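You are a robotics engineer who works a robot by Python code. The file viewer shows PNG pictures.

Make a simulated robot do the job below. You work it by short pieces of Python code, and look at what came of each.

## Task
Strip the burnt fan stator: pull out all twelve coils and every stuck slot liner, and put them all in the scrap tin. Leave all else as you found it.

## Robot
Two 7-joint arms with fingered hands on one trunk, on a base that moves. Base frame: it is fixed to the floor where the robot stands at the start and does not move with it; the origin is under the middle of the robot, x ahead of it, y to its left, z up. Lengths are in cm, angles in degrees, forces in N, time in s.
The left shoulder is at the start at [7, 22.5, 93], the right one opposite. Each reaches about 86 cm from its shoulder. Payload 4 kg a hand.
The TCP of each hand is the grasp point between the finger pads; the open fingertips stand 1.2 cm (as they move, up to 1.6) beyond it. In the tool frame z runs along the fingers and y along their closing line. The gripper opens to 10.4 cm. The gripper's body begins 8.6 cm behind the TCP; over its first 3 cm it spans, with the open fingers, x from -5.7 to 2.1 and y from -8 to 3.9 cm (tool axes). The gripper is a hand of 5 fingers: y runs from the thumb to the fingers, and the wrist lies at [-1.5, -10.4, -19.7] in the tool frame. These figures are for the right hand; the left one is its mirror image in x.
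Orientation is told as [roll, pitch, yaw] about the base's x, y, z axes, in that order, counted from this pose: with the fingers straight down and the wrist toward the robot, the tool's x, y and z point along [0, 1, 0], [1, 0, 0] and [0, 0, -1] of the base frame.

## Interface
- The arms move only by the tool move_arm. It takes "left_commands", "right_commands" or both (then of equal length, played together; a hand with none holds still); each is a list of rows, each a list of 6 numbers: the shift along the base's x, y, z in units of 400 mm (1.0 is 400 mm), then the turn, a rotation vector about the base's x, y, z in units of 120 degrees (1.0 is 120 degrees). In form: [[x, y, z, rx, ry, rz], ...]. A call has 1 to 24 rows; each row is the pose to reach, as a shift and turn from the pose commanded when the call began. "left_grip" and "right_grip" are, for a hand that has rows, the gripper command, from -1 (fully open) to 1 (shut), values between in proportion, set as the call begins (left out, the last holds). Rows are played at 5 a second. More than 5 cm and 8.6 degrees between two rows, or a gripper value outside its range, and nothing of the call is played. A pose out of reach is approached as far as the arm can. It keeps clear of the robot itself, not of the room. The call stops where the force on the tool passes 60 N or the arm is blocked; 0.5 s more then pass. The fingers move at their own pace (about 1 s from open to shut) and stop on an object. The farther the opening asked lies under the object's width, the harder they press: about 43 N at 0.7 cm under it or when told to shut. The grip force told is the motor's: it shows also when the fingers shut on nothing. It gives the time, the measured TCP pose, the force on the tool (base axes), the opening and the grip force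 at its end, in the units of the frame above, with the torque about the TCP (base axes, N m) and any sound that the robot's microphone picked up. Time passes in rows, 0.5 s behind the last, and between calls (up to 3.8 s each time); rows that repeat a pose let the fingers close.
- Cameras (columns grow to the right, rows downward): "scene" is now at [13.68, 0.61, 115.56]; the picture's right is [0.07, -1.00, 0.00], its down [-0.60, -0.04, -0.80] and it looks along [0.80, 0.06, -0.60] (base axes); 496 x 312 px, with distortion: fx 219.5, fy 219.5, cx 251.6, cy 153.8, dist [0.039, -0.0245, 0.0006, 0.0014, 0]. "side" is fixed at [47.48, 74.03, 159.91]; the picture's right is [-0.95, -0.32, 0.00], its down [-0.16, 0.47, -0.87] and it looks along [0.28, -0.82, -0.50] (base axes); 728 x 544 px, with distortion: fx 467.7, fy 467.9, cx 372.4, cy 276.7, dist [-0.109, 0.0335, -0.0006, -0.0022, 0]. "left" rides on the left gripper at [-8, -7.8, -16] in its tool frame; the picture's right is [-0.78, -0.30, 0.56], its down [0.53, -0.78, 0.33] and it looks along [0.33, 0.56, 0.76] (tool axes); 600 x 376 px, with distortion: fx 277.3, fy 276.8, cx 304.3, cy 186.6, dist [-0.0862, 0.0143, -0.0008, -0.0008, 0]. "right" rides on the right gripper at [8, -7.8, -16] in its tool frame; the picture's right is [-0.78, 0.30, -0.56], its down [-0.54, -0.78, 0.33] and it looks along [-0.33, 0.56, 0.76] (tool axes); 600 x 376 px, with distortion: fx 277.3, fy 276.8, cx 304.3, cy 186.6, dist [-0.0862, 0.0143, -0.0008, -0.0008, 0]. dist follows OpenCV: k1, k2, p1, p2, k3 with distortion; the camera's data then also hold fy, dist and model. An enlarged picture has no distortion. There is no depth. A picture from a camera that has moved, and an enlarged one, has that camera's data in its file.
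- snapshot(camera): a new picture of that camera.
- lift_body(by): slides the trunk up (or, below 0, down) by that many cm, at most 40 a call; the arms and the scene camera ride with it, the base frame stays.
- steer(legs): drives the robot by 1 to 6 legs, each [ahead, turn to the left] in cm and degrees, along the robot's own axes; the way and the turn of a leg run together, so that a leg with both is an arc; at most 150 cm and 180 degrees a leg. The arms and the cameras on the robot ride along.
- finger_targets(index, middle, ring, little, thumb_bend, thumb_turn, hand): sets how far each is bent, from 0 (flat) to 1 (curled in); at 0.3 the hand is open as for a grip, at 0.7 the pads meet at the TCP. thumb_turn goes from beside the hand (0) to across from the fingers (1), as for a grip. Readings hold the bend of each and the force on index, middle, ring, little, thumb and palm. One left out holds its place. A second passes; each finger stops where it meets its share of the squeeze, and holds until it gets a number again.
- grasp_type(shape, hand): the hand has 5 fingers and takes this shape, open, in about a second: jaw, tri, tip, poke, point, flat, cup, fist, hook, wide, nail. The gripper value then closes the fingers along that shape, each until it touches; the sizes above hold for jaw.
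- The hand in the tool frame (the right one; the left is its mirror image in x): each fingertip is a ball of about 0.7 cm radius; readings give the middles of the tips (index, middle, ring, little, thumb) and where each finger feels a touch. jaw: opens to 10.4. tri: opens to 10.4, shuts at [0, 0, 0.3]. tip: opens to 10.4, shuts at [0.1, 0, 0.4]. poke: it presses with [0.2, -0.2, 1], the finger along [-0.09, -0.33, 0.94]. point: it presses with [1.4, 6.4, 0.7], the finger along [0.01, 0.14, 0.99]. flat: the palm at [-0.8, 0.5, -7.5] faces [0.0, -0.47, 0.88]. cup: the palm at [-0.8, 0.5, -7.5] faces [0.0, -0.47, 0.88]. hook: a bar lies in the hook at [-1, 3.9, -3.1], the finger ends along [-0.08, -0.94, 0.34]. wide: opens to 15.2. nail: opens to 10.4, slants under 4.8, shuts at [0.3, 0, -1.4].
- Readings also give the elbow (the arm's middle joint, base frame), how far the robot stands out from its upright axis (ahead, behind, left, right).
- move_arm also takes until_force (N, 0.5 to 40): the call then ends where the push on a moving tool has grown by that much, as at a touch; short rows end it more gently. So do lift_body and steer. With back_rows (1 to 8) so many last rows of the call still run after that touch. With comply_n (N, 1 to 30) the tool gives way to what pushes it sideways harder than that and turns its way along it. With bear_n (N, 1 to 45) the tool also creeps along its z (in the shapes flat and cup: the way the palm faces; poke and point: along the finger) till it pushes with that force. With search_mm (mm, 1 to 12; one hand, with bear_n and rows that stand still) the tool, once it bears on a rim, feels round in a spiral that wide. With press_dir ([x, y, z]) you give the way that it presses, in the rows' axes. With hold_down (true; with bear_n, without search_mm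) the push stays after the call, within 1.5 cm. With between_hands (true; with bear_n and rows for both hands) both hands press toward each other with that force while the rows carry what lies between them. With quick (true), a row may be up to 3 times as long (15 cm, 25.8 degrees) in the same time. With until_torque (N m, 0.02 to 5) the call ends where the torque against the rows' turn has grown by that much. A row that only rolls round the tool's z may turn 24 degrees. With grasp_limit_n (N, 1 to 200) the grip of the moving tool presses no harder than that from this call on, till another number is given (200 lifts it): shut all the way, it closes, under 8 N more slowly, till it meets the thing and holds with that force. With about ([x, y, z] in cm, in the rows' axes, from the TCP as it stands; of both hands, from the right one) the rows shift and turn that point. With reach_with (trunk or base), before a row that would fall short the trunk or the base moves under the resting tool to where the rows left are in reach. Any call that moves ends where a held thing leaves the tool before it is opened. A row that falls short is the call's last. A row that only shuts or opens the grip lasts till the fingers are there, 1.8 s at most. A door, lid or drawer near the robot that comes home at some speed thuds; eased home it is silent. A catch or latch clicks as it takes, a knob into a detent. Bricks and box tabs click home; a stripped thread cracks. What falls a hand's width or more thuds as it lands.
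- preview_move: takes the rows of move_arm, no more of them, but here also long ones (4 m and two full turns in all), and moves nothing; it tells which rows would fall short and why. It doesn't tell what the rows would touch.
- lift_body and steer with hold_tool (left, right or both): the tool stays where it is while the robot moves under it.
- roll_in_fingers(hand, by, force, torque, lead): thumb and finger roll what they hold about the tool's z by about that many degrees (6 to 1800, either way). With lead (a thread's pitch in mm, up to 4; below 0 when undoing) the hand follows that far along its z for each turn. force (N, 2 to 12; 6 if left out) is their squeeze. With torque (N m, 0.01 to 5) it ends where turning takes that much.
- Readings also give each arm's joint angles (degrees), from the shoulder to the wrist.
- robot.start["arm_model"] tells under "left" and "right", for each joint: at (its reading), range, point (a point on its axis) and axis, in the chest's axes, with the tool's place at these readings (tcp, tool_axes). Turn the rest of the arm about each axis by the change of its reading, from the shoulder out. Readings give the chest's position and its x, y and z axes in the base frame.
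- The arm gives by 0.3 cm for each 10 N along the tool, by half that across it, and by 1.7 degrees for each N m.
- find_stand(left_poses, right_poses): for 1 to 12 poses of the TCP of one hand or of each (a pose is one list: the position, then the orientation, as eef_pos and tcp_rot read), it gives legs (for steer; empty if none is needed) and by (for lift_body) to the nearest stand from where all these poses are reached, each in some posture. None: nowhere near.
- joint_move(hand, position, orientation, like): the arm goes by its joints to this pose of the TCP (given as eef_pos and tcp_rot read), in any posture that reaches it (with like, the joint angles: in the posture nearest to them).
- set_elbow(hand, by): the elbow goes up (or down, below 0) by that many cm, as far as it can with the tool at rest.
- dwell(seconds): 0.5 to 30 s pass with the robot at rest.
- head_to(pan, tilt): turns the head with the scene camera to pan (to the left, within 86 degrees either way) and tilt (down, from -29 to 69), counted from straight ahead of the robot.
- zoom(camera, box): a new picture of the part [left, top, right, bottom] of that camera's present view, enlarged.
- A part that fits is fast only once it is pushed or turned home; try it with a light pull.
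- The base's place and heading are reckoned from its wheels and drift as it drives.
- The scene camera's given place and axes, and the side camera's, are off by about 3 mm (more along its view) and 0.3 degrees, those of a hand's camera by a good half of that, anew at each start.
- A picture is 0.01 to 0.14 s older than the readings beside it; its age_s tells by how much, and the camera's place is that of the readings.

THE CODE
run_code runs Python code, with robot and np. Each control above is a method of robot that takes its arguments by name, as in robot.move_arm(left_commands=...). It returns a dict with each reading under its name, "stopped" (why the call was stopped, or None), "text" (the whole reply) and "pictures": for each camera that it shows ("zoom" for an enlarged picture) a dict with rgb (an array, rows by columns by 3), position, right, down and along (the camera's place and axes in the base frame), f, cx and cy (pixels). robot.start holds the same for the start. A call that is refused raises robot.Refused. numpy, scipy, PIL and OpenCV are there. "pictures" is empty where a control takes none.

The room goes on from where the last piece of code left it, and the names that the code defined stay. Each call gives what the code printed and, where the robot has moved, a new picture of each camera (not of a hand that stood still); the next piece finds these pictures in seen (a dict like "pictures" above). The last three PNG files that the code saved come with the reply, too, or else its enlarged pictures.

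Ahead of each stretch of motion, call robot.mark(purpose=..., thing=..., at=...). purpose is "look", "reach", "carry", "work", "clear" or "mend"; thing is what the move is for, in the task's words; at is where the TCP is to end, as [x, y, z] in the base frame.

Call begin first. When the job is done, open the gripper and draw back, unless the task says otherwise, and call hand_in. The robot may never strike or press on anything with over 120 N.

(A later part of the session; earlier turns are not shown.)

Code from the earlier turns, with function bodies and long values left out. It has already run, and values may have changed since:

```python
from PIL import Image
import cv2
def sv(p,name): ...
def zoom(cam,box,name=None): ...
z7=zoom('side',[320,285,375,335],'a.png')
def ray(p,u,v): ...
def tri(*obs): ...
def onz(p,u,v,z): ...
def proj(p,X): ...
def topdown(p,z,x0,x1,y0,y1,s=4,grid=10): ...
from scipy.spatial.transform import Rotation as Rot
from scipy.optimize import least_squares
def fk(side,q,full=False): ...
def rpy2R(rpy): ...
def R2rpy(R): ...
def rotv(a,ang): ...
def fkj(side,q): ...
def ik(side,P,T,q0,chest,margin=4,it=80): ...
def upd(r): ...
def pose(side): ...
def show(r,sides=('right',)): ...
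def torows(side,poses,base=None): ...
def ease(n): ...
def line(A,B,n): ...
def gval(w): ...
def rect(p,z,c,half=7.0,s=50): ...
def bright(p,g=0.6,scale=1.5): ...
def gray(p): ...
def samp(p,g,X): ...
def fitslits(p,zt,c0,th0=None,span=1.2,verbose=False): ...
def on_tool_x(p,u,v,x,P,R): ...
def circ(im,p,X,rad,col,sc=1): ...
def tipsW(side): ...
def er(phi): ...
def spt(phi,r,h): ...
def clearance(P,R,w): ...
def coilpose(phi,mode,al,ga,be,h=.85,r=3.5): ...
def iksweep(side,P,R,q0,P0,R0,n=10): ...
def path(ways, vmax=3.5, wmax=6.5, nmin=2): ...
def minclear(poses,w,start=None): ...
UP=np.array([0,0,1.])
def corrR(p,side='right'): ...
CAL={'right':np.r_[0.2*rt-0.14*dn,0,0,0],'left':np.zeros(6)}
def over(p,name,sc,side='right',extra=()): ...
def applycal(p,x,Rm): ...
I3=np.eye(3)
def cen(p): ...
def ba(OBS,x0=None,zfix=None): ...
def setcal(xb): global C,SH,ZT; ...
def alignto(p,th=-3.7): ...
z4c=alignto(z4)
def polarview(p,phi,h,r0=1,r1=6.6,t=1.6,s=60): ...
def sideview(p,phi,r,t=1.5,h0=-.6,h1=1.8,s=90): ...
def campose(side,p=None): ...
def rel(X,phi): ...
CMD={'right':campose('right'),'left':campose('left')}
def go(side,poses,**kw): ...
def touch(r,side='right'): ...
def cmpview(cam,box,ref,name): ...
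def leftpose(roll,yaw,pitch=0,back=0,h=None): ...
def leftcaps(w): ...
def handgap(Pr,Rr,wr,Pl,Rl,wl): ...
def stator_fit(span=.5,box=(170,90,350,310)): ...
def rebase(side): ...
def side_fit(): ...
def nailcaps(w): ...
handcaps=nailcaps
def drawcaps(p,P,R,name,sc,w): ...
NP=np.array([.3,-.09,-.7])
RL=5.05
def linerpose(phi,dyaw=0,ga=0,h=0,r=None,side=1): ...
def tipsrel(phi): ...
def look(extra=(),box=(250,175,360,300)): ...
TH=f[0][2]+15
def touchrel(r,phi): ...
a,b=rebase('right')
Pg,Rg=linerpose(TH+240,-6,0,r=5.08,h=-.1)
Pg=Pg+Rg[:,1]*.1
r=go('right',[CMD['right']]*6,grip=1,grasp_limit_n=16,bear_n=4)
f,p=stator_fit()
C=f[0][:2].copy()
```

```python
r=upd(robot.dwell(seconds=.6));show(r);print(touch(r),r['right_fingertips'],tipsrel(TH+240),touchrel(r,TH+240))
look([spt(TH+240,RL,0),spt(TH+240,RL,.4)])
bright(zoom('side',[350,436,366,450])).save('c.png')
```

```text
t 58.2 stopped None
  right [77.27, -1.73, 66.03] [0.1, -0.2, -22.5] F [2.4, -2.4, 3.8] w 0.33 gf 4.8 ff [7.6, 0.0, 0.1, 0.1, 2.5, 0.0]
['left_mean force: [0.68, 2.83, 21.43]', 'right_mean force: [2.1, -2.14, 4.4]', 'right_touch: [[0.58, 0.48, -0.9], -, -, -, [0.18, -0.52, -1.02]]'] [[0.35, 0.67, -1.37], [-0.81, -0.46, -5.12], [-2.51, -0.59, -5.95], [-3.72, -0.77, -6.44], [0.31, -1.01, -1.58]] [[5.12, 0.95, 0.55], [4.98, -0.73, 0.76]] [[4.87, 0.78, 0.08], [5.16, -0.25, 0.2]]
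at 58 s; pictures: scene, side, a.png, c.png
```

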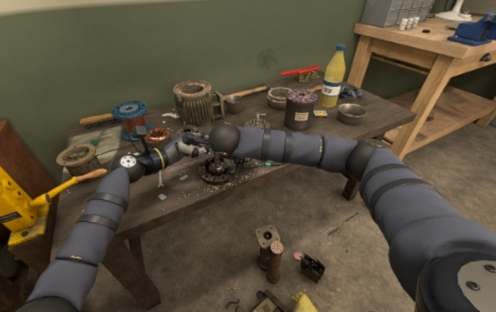

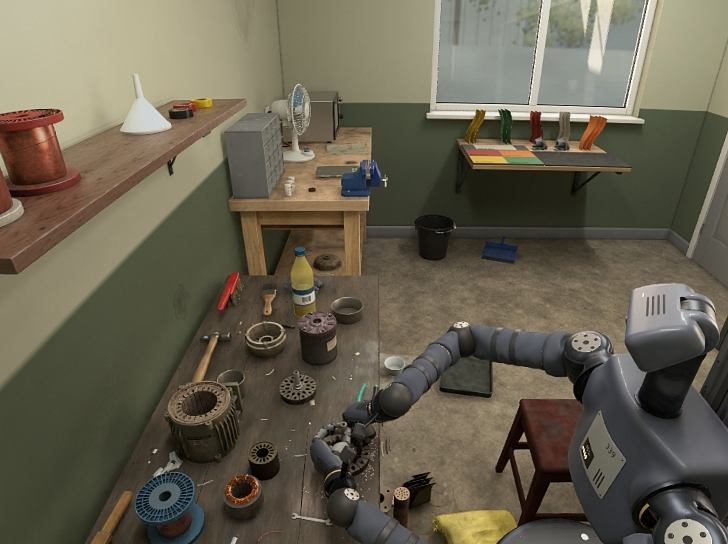

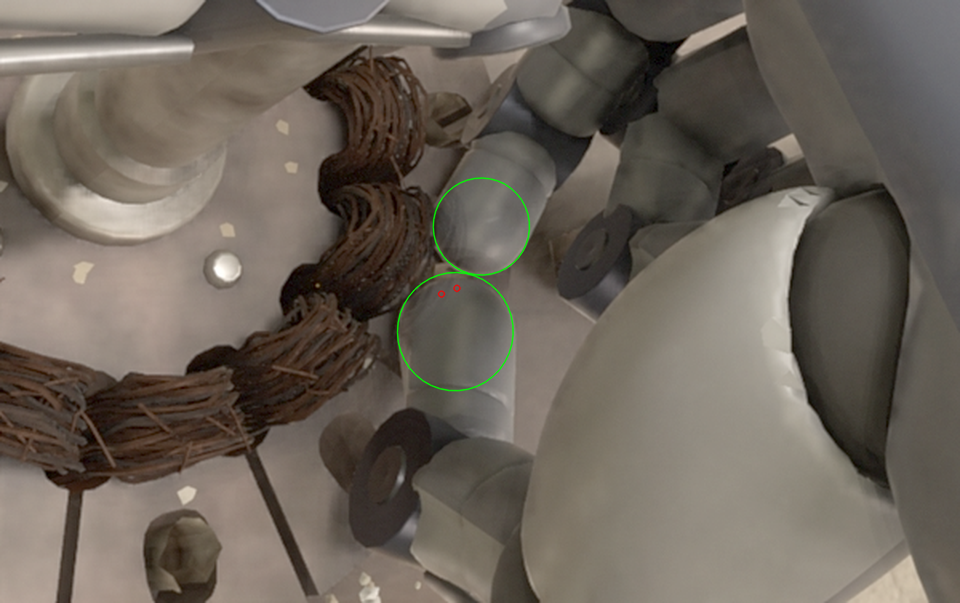

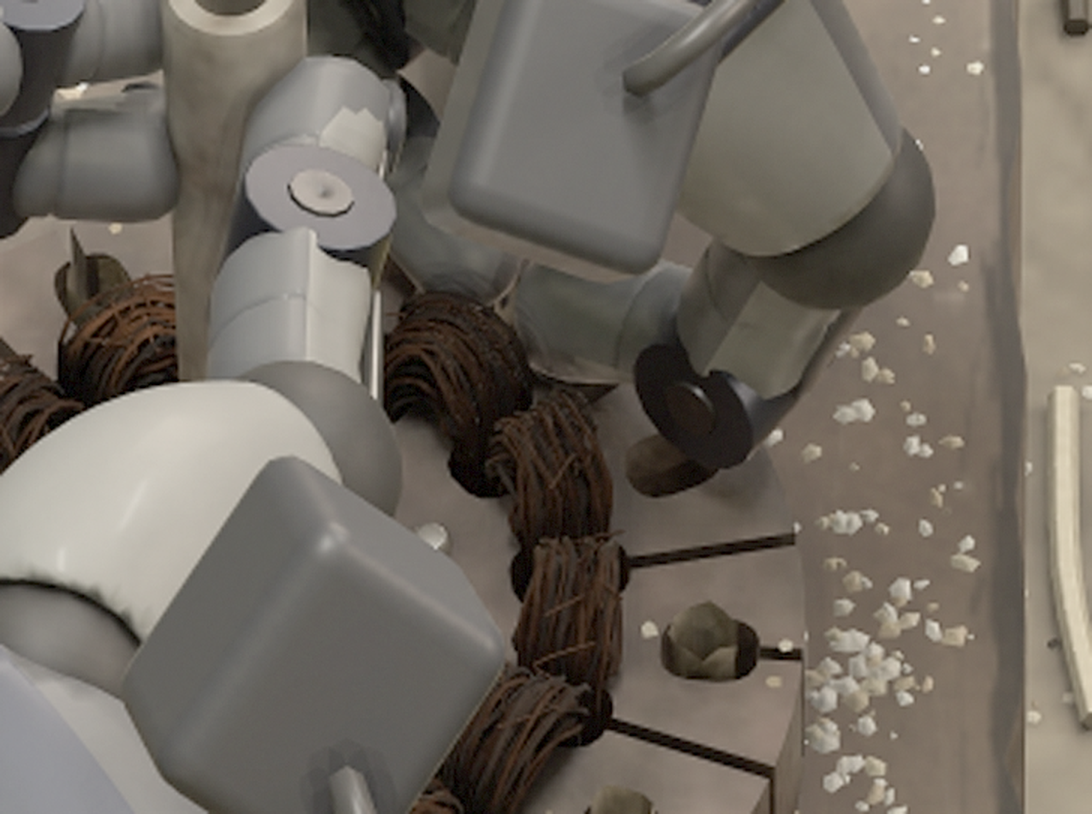

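```python
a,b=rebase('right')
def turn_about(P,R,rv_deg,pt):
    D=Rot.from_rotvec(np.radians(rv_deg)).as_matrix();return pt+D@(P-pt),D@R
pt=a+b@np.array([.35,.7,-.7])
P,R=turn_about(a,b,b[:,0]*-5.0,pt);print(R2rpy(R))
P=P+b[:,1]*.15-b[:,0]*.08
r=go('right',line((a,b),(P,R),2)+[(P,R)]*3,grip=1,grasp_limit_n=16,bear_n=4);show(r);print(touch(r),r['right_fingertips'])
f,p=stator_fit();print(f);print(tipsrel(TH+240),touchrel(r,TH+240))
look([spt(TH+240,RL,0),spt(TH+240,RL,.4)])
bright(zoom('side',[350,436,366,450])).save('c.png')
```

```text
[  0.15760534  -5.12979527 -22.53018113]
t 59.3 stopped None
  right [77.45, -1.76, 66.13] [0.1, -5.3, -22.6] F [-0.1, -1.0, 4.1] w 0.34 gf 5.2 ff [4.7, 0.1, 0.0, 0.0, 4.5, 0.0]
['left_mean force: [0.81, 2.15, 21.31]', 'right_mean force: [-0.09, -0.94, 4.05]', 'right_touch: [[0.32, 0.17, -1.0], -, -, -, [0.23, -0.51, -0.95]]'] [[0.35, 0.67, -1.37], [-0.81, -0.46, -5.12], [-2.51, -0.59, -5.95], [-3.72, -0.77, -6.44], [0.27, -1.17, -1.61]]
(array([78.738,  3.452, -1.331]), 7, 0.005)
[[5.21, 0.93, 0.66], [5.1, -0.92, 0.74]] [[5.19, 0.46, 0.25], [5.21, -0.22, 0.14]]
at 59 s; pictures: scene, right, side, a.png, c.png
```

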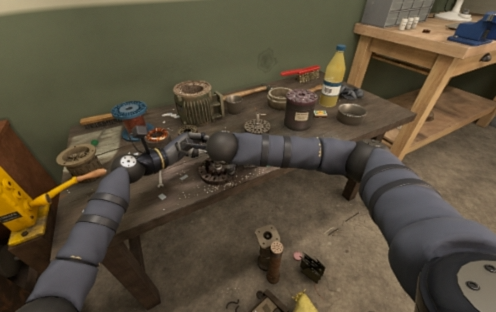

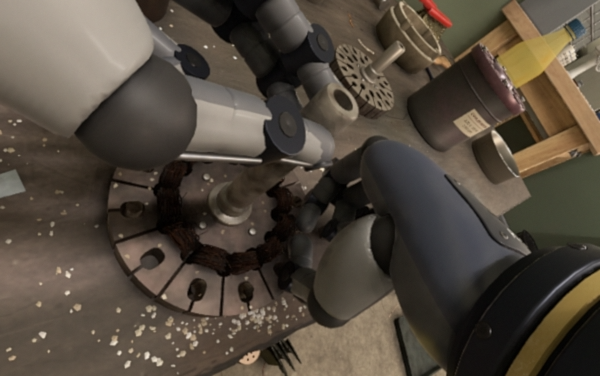

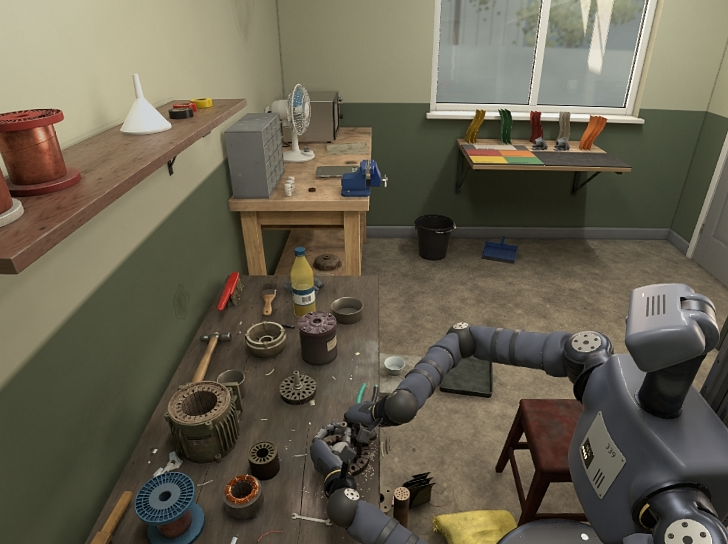

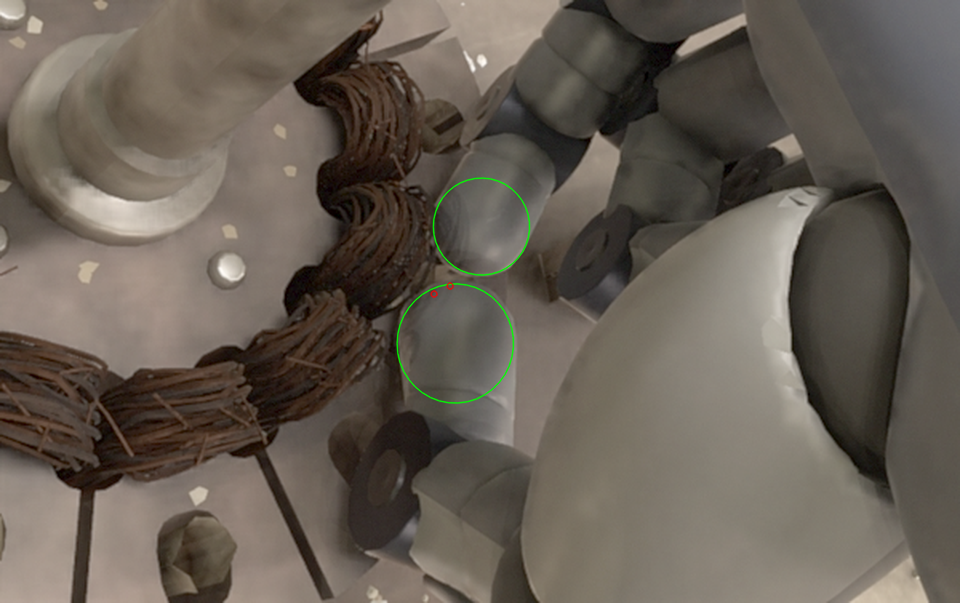

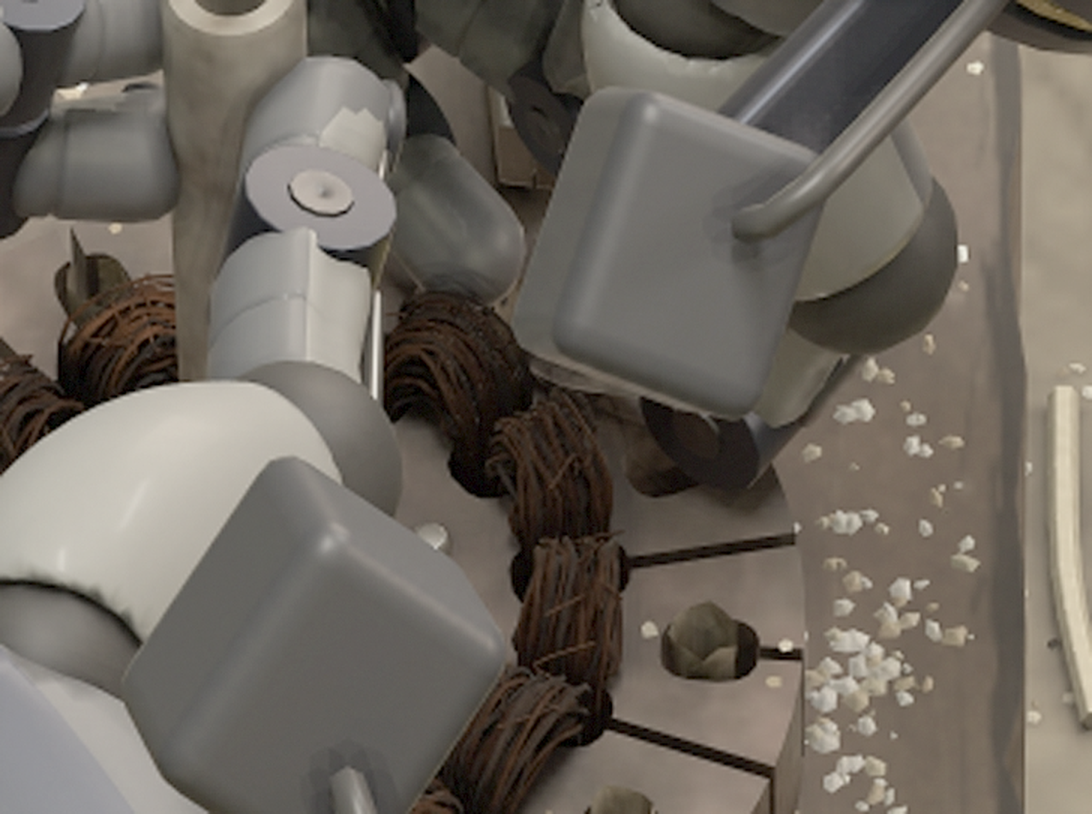

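```python
a,b=rebase('right')
robot.mark(purpose='work',thing='slot liner',at=list(a+UP*3))
for hs in ((.1,.2),(.3,.4),(.55,.7)):
    r=go('right',[(a+UP*h,b) for h in hs]);show(r);print(touch(r),r['right_fingertips'][::4],touchrel(r,TH+240))
    if r['stopped']:break
look([spt(TH+240,RL,0),spt(TH+240,RL,.4)])
bright(zoom('left',[275,275,345,335])).save('b.png')
```

```text
t 60.0 stopped None
  right [77.45, -1.78, 66.17] [-0.1, -5.1, -22.5] F [1.7, 0.1, 1.8] w 0.3 gf 4.8 ff [4.0, 0.0, 0.1, 0.0, 3.2, 0.0]
['right_touch: [[0.31, 0.23, -0.93], -, -, -, [0.26, -0.5, -1.01]]'] [[0.35, 0.67, -1.37], [0.27, -1.17, -1.61]] [[5.23, 0.52, 0.22], [5.2, -0.21, 0.23]]
t 60.7 stopped None
  right [77.47, -1.86, 66.2] [-0.2, -5.1, -22.5] F [-0.5, 0.4, -0.2] w 0.26 gf 4.8 ff [3.0, 0.1, 0.0, 0.1, 3.2, 0.0]
['right_touch: [[0.3, 0.07, -0.91], -, -, -, [0.22, -0.51, -0.86]]'] [[0.3, 0.6, -1.45], [0.27, -1.17, -1.61]] [[5.12, 0.32, 0.18], [5.14, -0.25, 0.08]]
t 62.2 stopped None
  right [77.59, -1.91, 66.42] [-0.1, -5.2, -22.5] F [-0.1, 0.9, 1.0] w 0.0 gf 11.1 ff [12.3, 0.1, 0.0, 0.1, 14.0, 0.1]
['right_touch: [[0.17, 0.06, -0.77], -, -, -, [0.18, -0.57, -0.83]]'] [[0.42, 0.64, -1.27], [0.19, -1.0, -1.4]] [[5.1, 0.53, 0.28], [5.03, -0.09, 0.28]]
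at 62 s; pictures: scene, right, side, a.png, b.png
```

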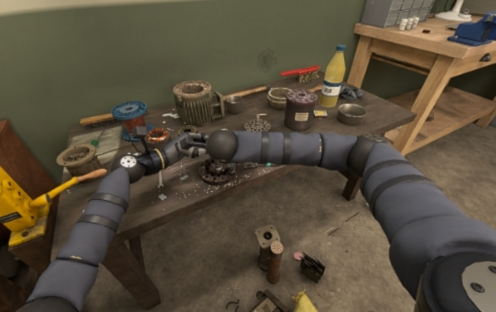

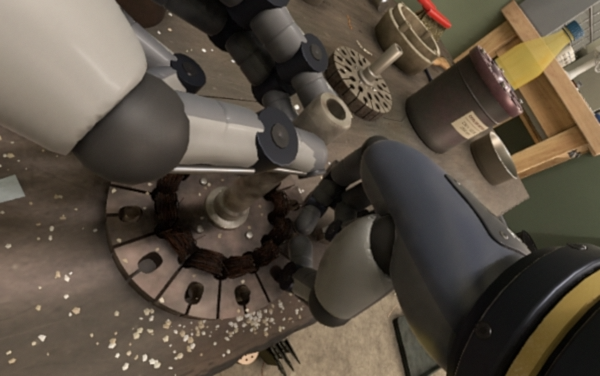

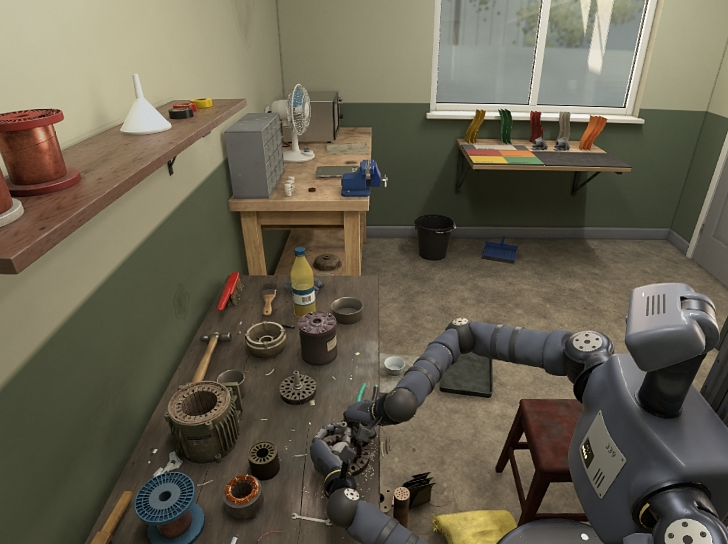

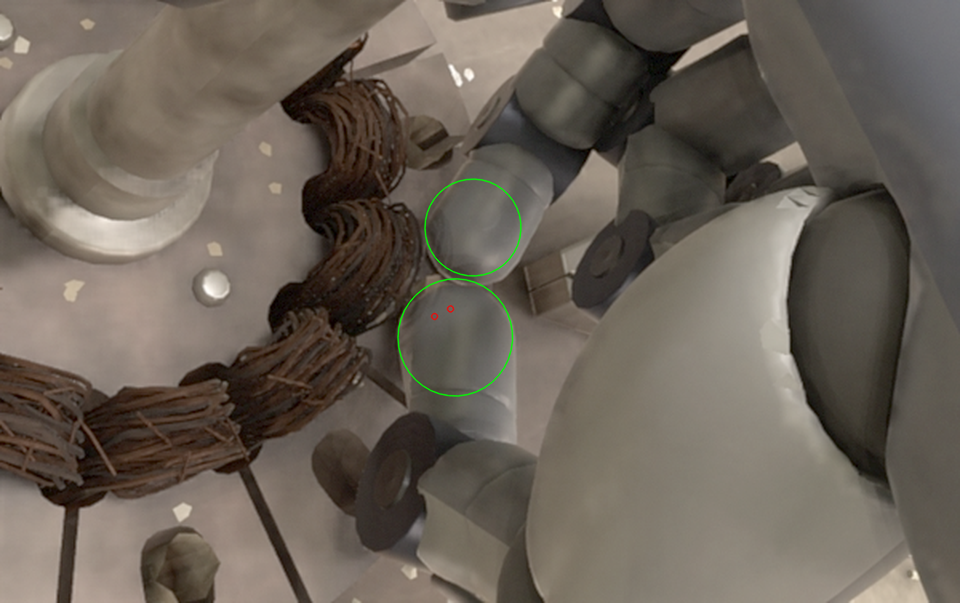

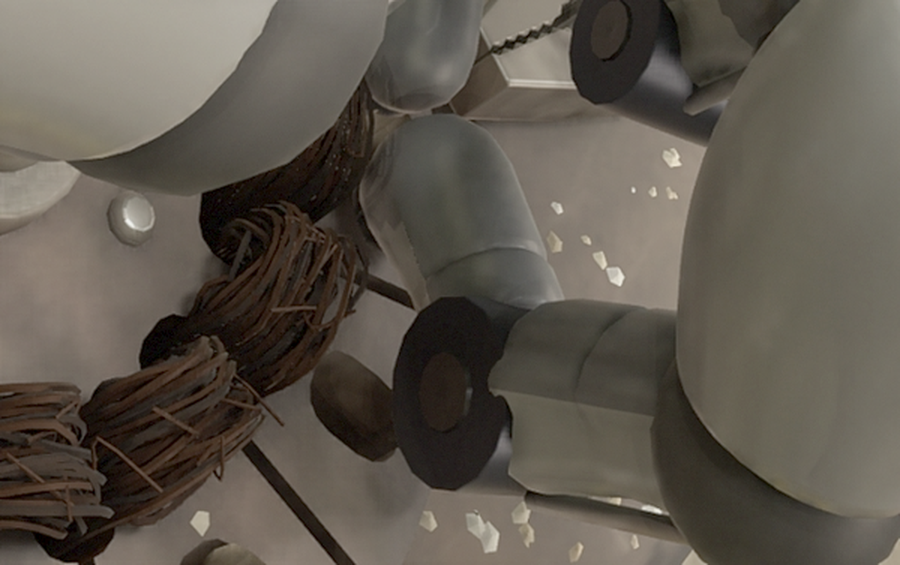

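```python
for hs in ((.9,1.1),(1.4,1.7),(2.1,2.5,2.9)):
    r=go('right',[(a+UP*h,b) for h in hs]);show(r);print(touch(r),r['right_fingertips'][::4],touchrel(r,TH+240))
    if r['stopped']:break
look([spt(TH+240,RL,0),spt(TH+240,RL,.4)])
bright(zoom('left',[275,265,355,335])).save('b.png')
bright(zoom('side',[345,428,370,455])).save('c.png')
```

```text
t 62.9 stopped None
  right [77.52, -1.81, 66.88] [-0.1, -5.2, -22.5] F [-0.5, 0.4, -0.1] w 0.0 gf 7.4 ff [6.8, 0.1, 0.0, 0.0, 7.8, 0.1]
['right_touch: [[0.24, 0.13, -0.69], -, -, -, [0.17, -0.56, -0.63]]', 'heard: pop'] [[0.42, 0.64, -1.27], [0.21, -0.96, -1.35]] [[5.04, 0.47, 0.48], [5.03, -0.22, 0.36]]
t 63.6 stopped None
  right [77.42, -1.89, 67.46] [-0.1, -5.2, -22.5] F [0.2, 0.7, 0.0] w 0.0 gf 7.6 ff [6.5, 0.1, 0.0, 0.0, 7.9, 0.1]
['right_touch: [[0.19, 0.13, -0.68], -, -, -, [0.25, -0.6, -0.68]]'] [[0.42, 0.64, -1.27], [0.21, -0.96, -1.35]] [[5.29, 0.46, 1.24], [5.16, -0.26, 1.18]]
t 64.6 stopped None
  right [77.44, -1.9, 68.66] [-0.1, -5.2, -22.5] F [0.5, -0.8, 0.5] w 0.0 gf 7.6 ff [6.7, 0.1, 0.0, 0.0, 7.3, 0.0]
['right_touch: [[0.18, 0.1, -0.67], -, -, -, [0.16, -0.67, -0.69]]'] [[0.42, 0.64, -1.27], [0.2, -1.1, -1.37]] [[5.33, 0.45, 2.34], [5.27, -0.32, 2.29]]
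at 65 s; pictures: scene, right, side, a.png, b.png, c.png
```

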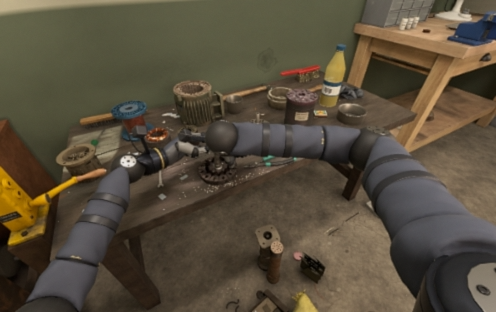

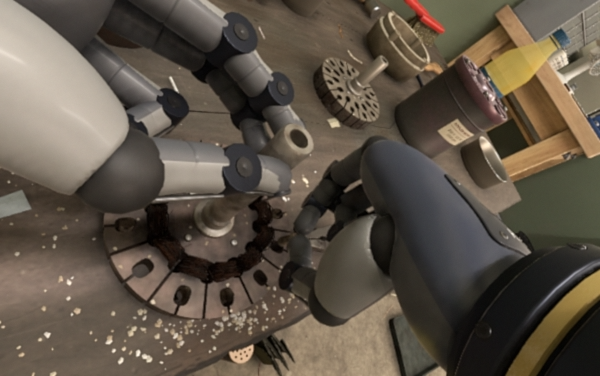

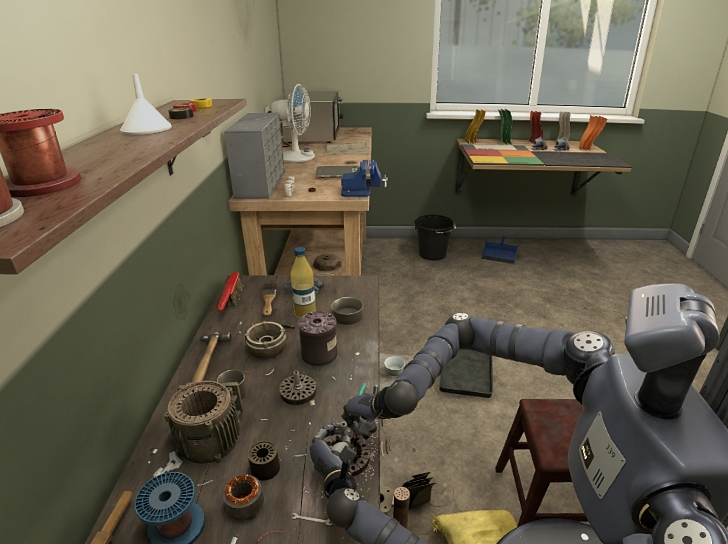

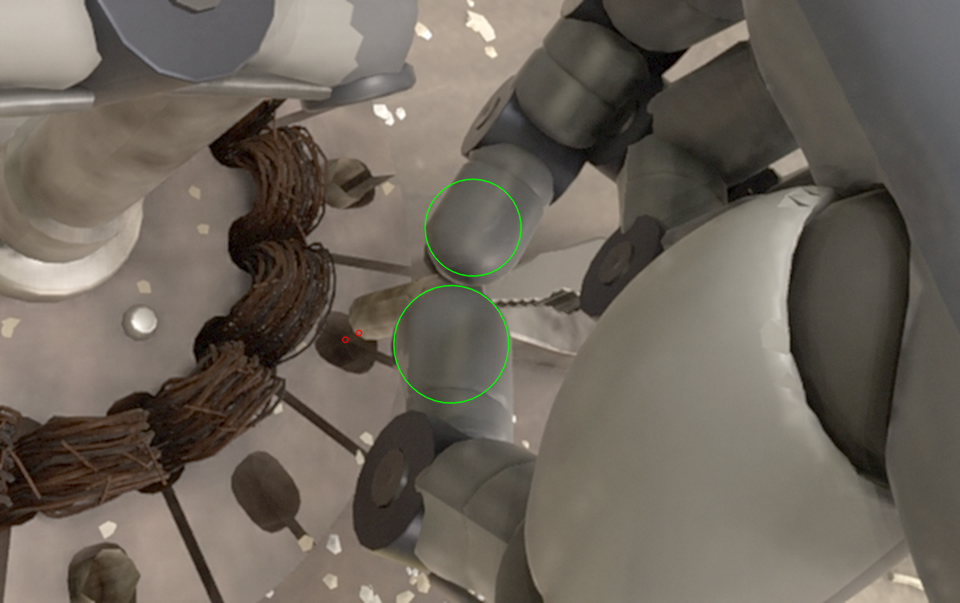

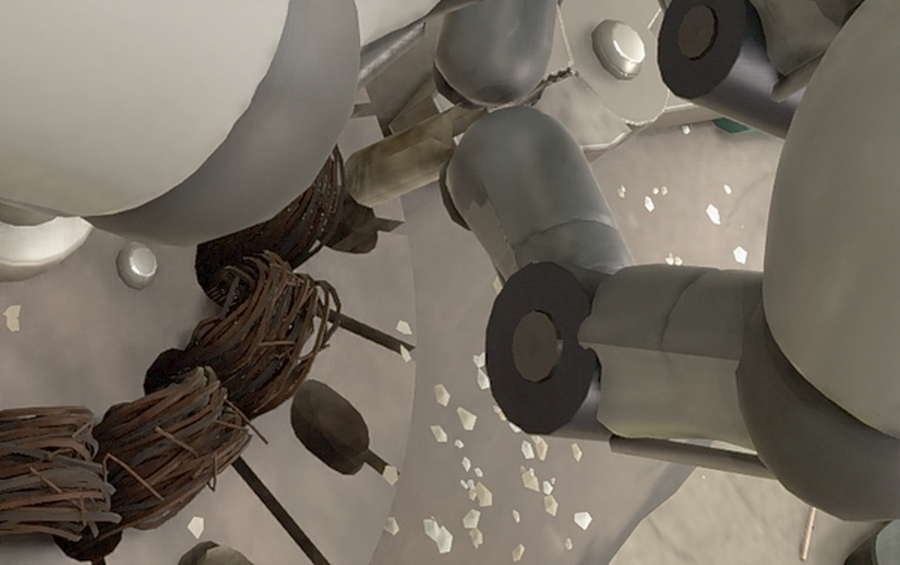

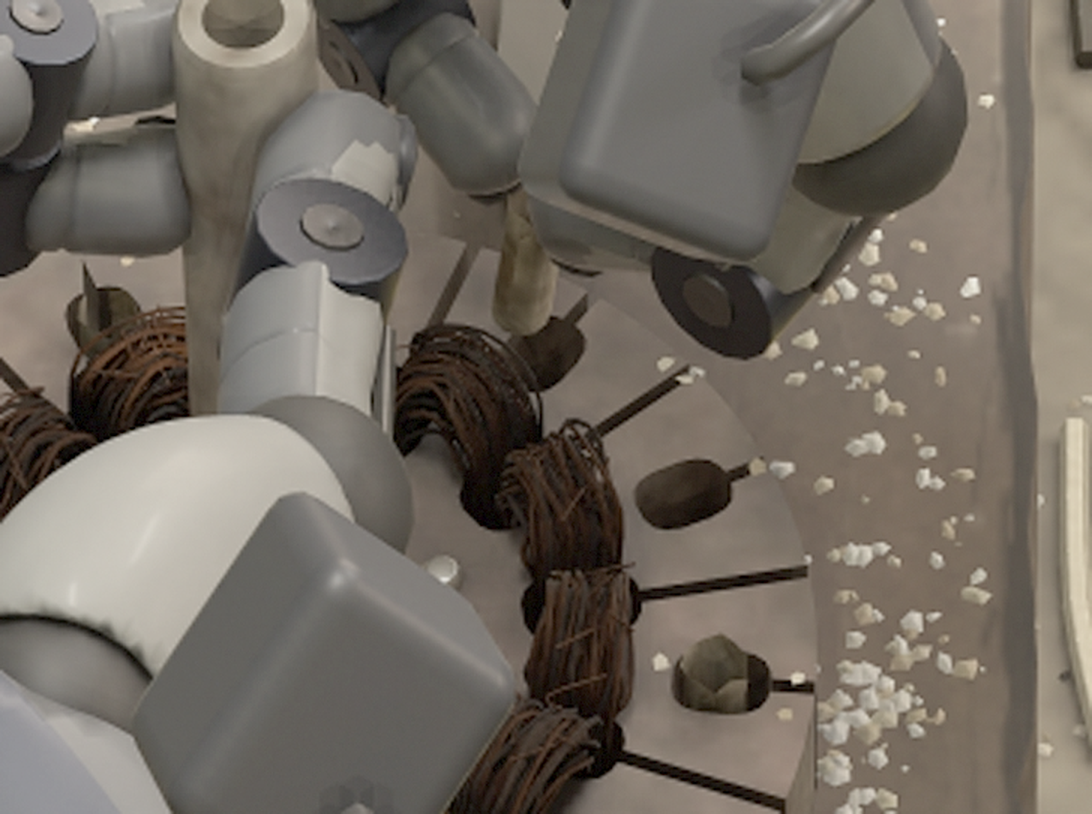

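```python
a,b=campose('right')
Tr=applycal(zoom('right',[440,110,530,210]),CAL['right'],b);Ts=applycal(zoom('scene',[328,92,376,132]),CAL['scene'],I3)
bright(Tr,scale=1.5).save('a.png');bright(Ts,scale=1.8).save('b.png')
z7c=dict(z7)
for k in('position','right','down','along'): z7c[k]=z4c[k]
for z in (69,69.5,70):
    pts=np.array([onz(z7c,u,v,z) for u,v in ((192,232),(531,215),(365,131),(358,319),(240,293),(480,289),(240,163),(490,164))])
    o=least_squares(lambda x:np.hypot(pts[:,0]-x[0],pts[:,1]-x[1])-x[2],[100,-53,5]);print(z,o.x.round(2))
    for p,name,sc in ((Tr,'a.png',1.5),(Ts,'b.png',1.8)):
        im=np.array(Image.open(name));t=np.linspace(0,2*np.pi,60)
        q=(proj(p,np.stack([o.x[0]+o.x[2]*np.cos(t),o.x[1]+o.x[2]*np.sin(t),0*t+z],1))+.5)*sc-.5
        cv2.polylines(im,[np.round(q*8).astype(np.int32)],True,{69:(255,0,0),69.5:(0,255,0),70:(0,0,255)}[z],1,cv2.LINE_AA,3);Image.fromarray(im).save(name)
```

```text
69 [100.36 -54.54   5.52]
69.5 [100.07 -53.84   5.49]
70 [ 99.79 -53.13   5.46]
at 65 s; pictures: a.png, b.png
```

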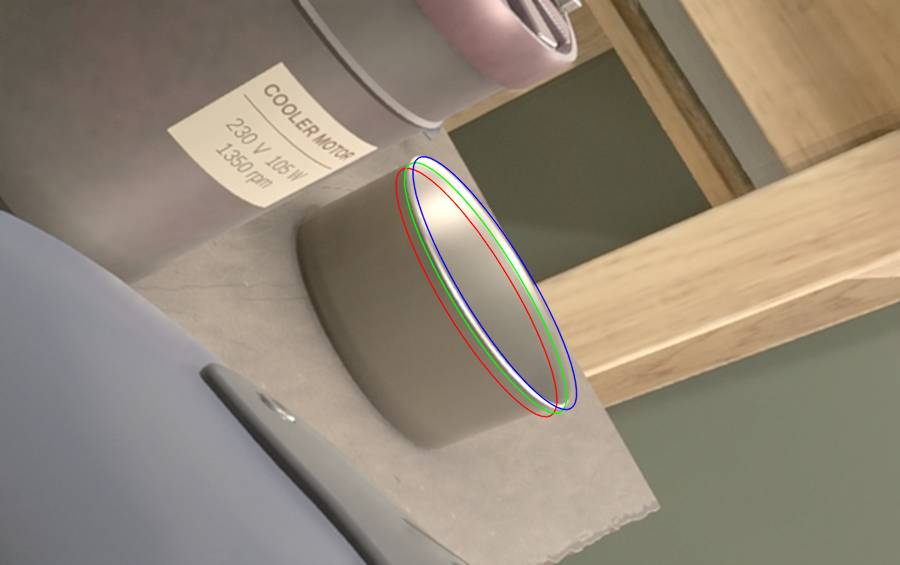

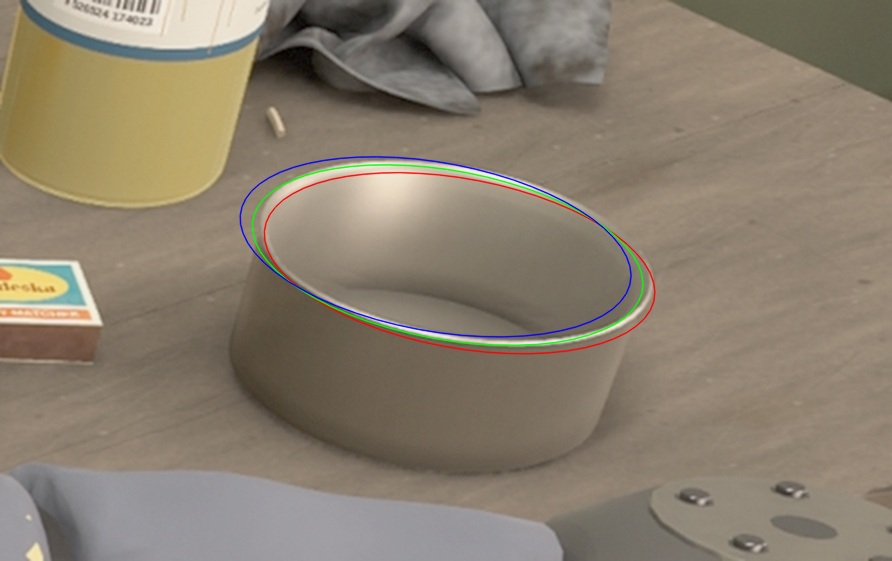

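```python
TIN=np.array([100.1,-53.9]);TZ=69.7
def roomgap(P,R,w):
    S,r,_=handcaps(w);W=P+S@R.T;o={}
    for n,(x,y,rad,top) in dict(motor=(100.6,-30.6,6.0,79),bottle=(115.6,-51,4.6,92),st2=(99.6,-13.5,5.2,73)).items():
        o[n]=(np.hypot(np.maximum(np.hypot(W[:,0]-x,W[:,1]-y)-rad,0),np.maximum(W[:,2]-top,0))-r).min()
    o['tin']=(np.hypot(np.hypot(W[:,0]-TIN[0],W[:,1]-TIN[1])-5.4,np.maximum(W[:,2]-TZ,0))-r).min()
    o['table']=(W[:,2]-r).min()-66.2
    return o
def pathgaps(ps,w,start=None):
    al=[start or CMD['right']]+ps;o={}
    for a_,b_ in zip(al[:-1],al[1:]):
        for p,t in line(a_,b_,2):
            g=roomgap(p,t,w);g['shaft']=clearance(p,t,w)[0]
            if np.linalg.norm(p[:2]-C)<25: g['left']=handgap(p,t,w,*CMD['left'],1)
            for k,v in g.items(): o[k]=round(min(o.get(k,99),float(v)),1)
    return o
def tinpose(pt,pitch,yaw=-26,z=71.3,off=(0,0),roll=0):
    R=rpy2R([roll,pitch,yaw]);return np.r_[TIN+off,z]-R@pt,R
def tocarry(start,T,lift=3.0):
    a,b=start;out=a[:2]-C;out=out/np.linalg.norm(out)
    mid=lambda s:Rot.from_rotvec(Rot.from_matrix(T[1]@b.T).as_rotvec()*s).as_matrix()@b
    return [start,(a+np.r_[out*1.0+[0,-3],lift*.7],mid(.05)),(np.array([84,-28,74.5]),mid(.5)),(T[0]+[-5,4.5,2.4],mid(.92)),T]
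rebase('right')
for pitch in (-20,-24,-28):
    T=tinpose(NP,pitch,off=(-.8,.4))
    ps=path(tocarry(CMD['right'],T),vmax=3.6)
    print(pitch,len(ps),pathgaps(ps,1.5),robot.preview_move(right_commands=torows('right',ps,CMD['right']))['text'][:330])
```

```text
-20 17 {'motor': 4.6, 'bottle': 8.0, 'st2': 11.4, 'tin': 0.8, 'table': 3.6, 'shaft': 3.8, 'left': 4.7} right hand would fall short: row 17 (row 17: joint 7 at its end (1 is at the shoulder); short by 1.2 cm and 0.0 degrees; no clear posture reaches the last pose from here; it does with the base 10.0 cm ahead and 0.0 to the left; with reach_with the robot looks for a place from which the rows are in reach)
right fingertips at the 
-24 17 {'motor': 4.8, 'bottle': 8.3, 'st2': 11.5, 'tin': 0.6, 'table': 3.6, 'shaft': 3.8, 'left': 4.7} right hand would fall short: row 17 (row 17: joint 7 at its end (1 is at the shoulder); short by 0.3 cm and 0.0 degrees; another posture of the arm reaches the last pose; with reach_with the robot looks for a place from which the rows are in reach)
right fingertips at the last pose, as now bent (base frame): [[99.5, -53.7, 72.3]
-28 17 {'motor': 4.9, 'bottle': 8.5, 'st2': 11.6, 'tin': 0.3, 'table': 3.6, 'shaft': 3.8, 'left': 4.7} every row is in reach
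right fingertips at the last pose, as now bent (base frame): [[99.5, -53.6, 72.3], [96.4, -53.5, 76.0], [95.2, -54.9, 76.4], [94.4, -55.7, 76.8], [98.0, -53.1, 71.6]]
at 65 s; pictures: scene, side
```

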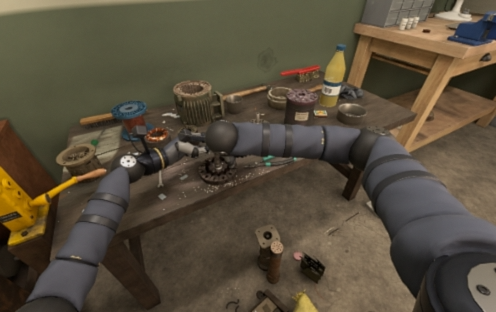

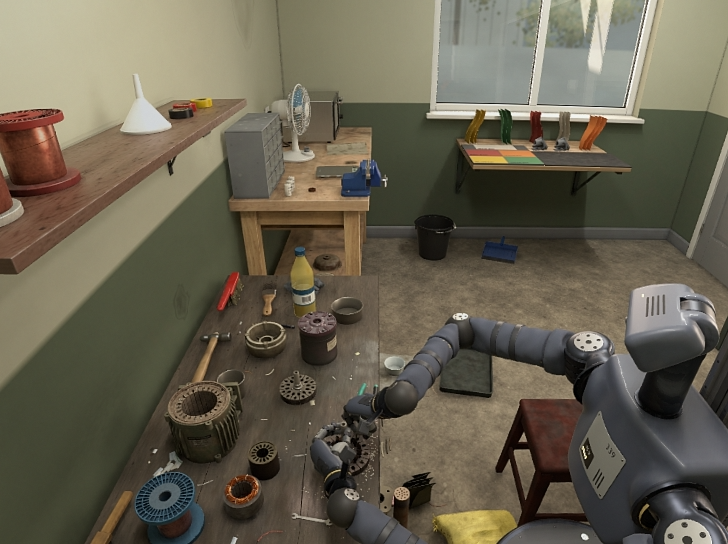

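```python
T=tinpose(NP,-30,yaw=-32,z=71.9,off=(-1.0,.5))
ps=path(tocarry(CMD['right'],T),vmax=3.4)
print(len(ps),pathgaps(ps,1.5),robot.preview_move(right_commands=torows('right',ps,CMD['right']))['text'][:200])
robot.mark(purpose='carry',thing='slot liner',at=list(T[0]))
r=go('right',ps);show(r,('left','right'));print(touch(r),r['right_joint angles'],T[0])
look(box=(230,150,400,330))
bright(zoom('side',[320,275,390,335])).save('b.png')
```

```text
18 {'motor': 5.2, 'bottle': 9.0, 'st2': 11.6, 'tin': 0.7, 'table': 3.5, 'shaft': 3.8, 'left': 4.7} every row is in reach
right fingertips at the last pose, as now bent (base frame): [[99.2, -53.5, 72.9], [96.1, -53.0, 76.5], [94.7, -54.3, 76.9], [93.9, -55.0, 77.3], [97.8, -52.9, 72.1]]
t 69.3 stopped None
  left [78.77, 3.82, 74.98] [-75.9, -1.1, -5.3] F [-1.3, 2.9, 20.6] w 0.65 gf 43.1 ff [19.4, 21.9, 0.0, 0.1, 41.3, 0.0]
  right [99.37, -53.57, 71.43] [0.0, -29.8, -32.0] F [-0.9, -0.4, 0.5] w 0.0 gf 7.4 ff [6.6, 0.0, 0.0, 0.0, 6.5, 0.0]
['right_touch: [[0.37, 0.06, -0.76], -, -, -, [0.38, -0.53, -0.86]]'] [74.4, 57.8, -79.5, 30.6, -143.3, 25.3, -122.6] [ 99.30393986 -53.88118929  71.33878222]
at 69 s; pictures: scene, right, side, a.png, b.png
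```

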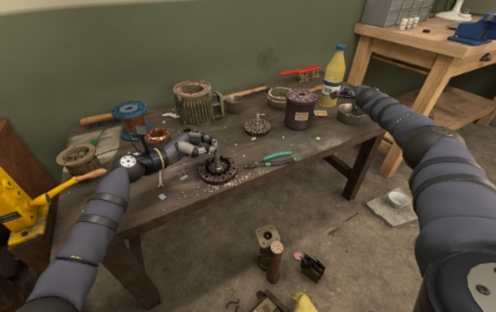

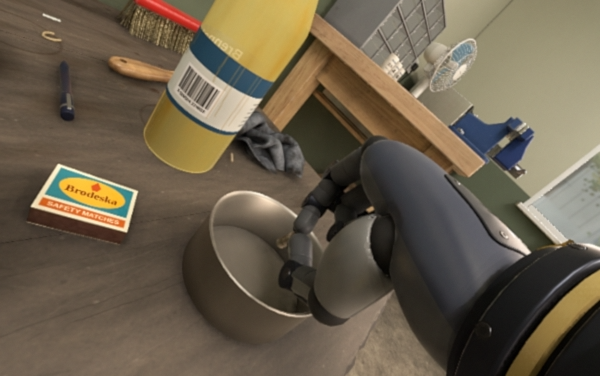

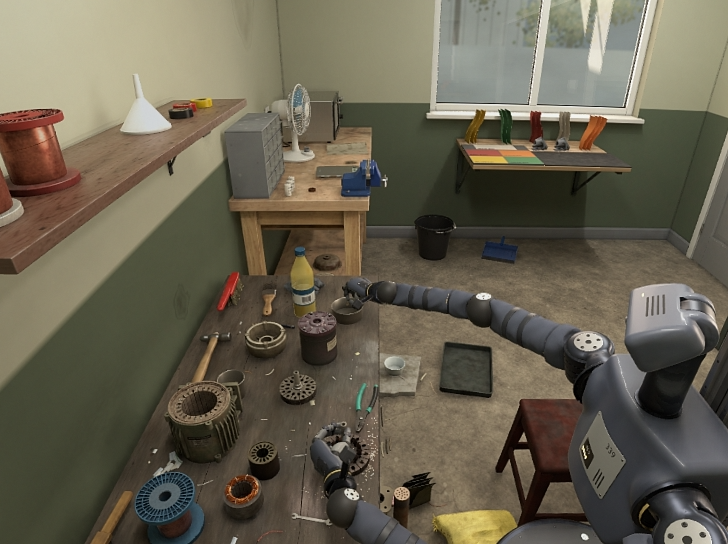

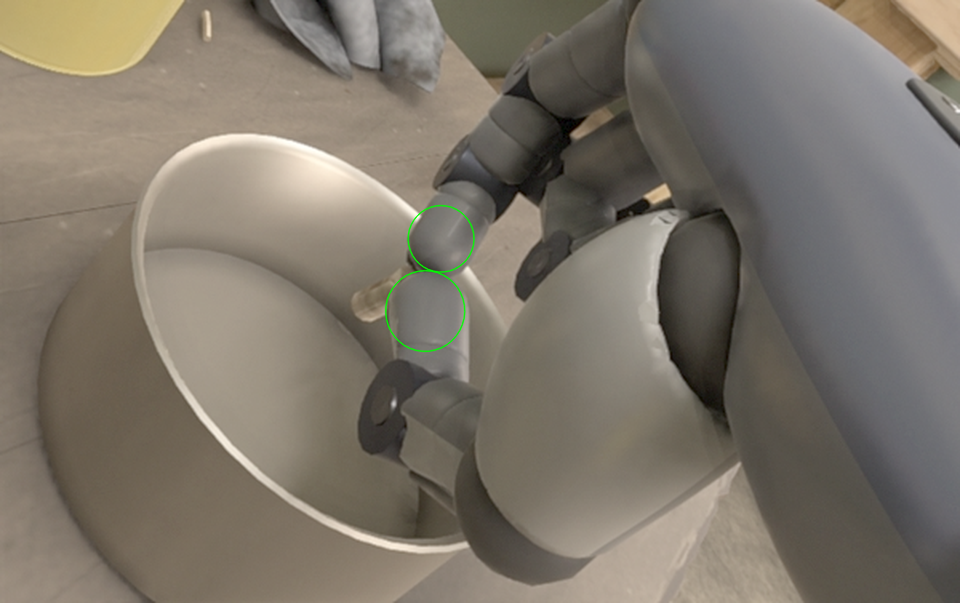

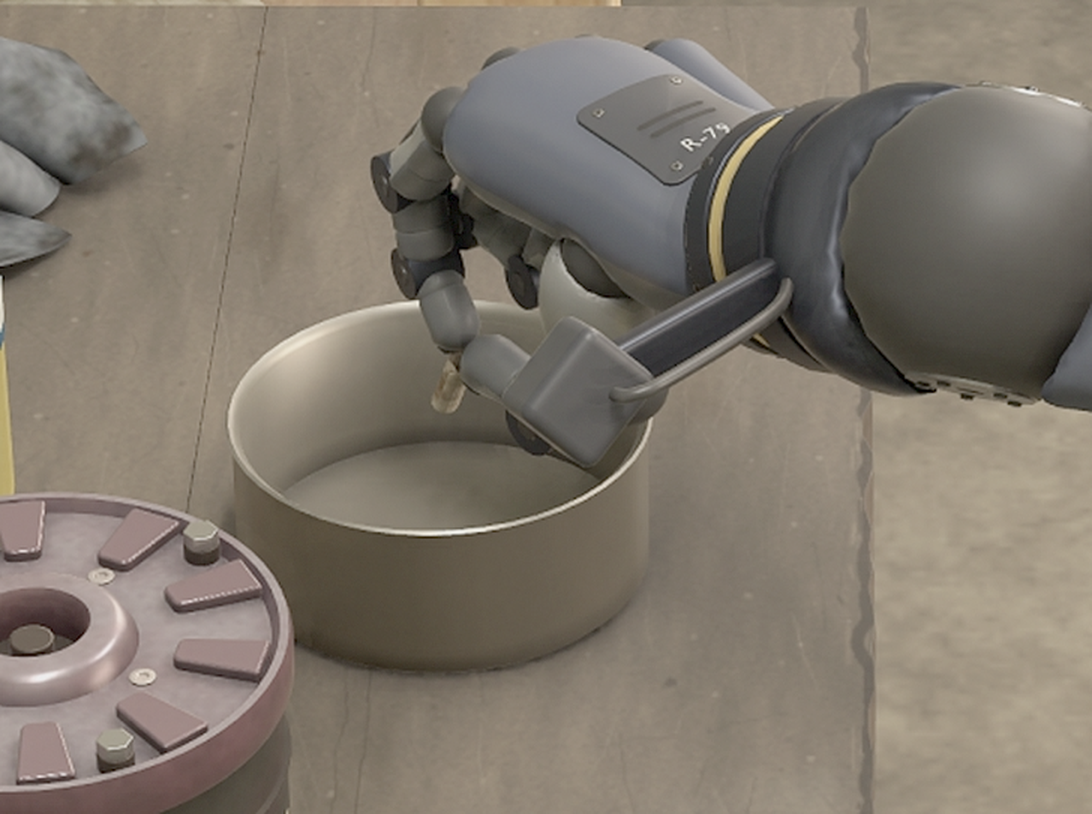

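```python
ZT=66.78;NP=np.array([.3,-.03,-.70])
def linerpose(phi,dyaw=0,ga=0,h=0,r=None,side=1,be=-4.5):
    yaw=(phi+90*side+dyaw+180)%360-180
    R=rpy2R([ga,be,yaw]);return spt(phi,RL if r is None else r,h)-R@NP,R
def fromtin(start,pre,above=2.5,out=2.0):
    a,b=start;P,R=pre;d=P[:2]-C;d=d/np.linalg.norm(d)
    mid=lambda s:Rot.from_rotvec(Rot.from_matrix(R@b.T).as_rotvec()*s).as_matrix()@b
    return [start,(a+[-5,4.5,2.4],mid(.06)),(np.array([84,-28,75.]),mid(.5)),(P+np.r_[d*out+[0,-2.0],above+1.5],mid(.97)),(P+UP*above*.45,R),pre]
def release(w):
    robot.mark(purpose='clear',thing='scrap tin',at=list(CMD['right'][0]))
    r=go('right',[CMD['right']],grip=gval(w));show(r);print(touch(r));return r
r=release(1.8)
bright(zoom('right',[190,180,330,320])).save('b.png')
C=np.array([78.75,3.5]);RL=5.07
Pg,Rg=linerpose(TH+270,-6)
ps=path(fromtin(CMD['right'],(Pg+UP*.9,Rg)),vmax=4)
print(len(ps),pathgaps(ps,1.8),robot.preview_move(right_commands=torows('right',ps,CMD['right']))['text'][:200])
```

```text
t 70.8 stopped None
  right [99.37, -53.57, 71.43] [0.0, -29.8, -32.0] F [-0.4, -0.5, 0.0] w 1.88 gf 0.0 ff [0.1, 0.1, 0.0, 0.0, 0.0, 0.0]
['left_mean force: [-0.02, 2.57, 20.72]', 'right_mean force: [-0.1, 0.12, 0.17]']
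17 {'motor': 5.2, 'bottle': 9.6, 'st2': 9.0, 'tin': 1.2, 'table': 1.5, 'shaft': 2.4, 'left': 3.2} every row is in reach
right fingertips at the last pose, as now bent (base frame): [[81.4, -1.3, 68.6], [79.4, -2.7, 71.9], [79.1, -4.4, 72.7], [79.1, -5.5, 73.3], [78.1, -1.7, 68.5]]
at 71 s; pictures: scene, right, side, b.png
```

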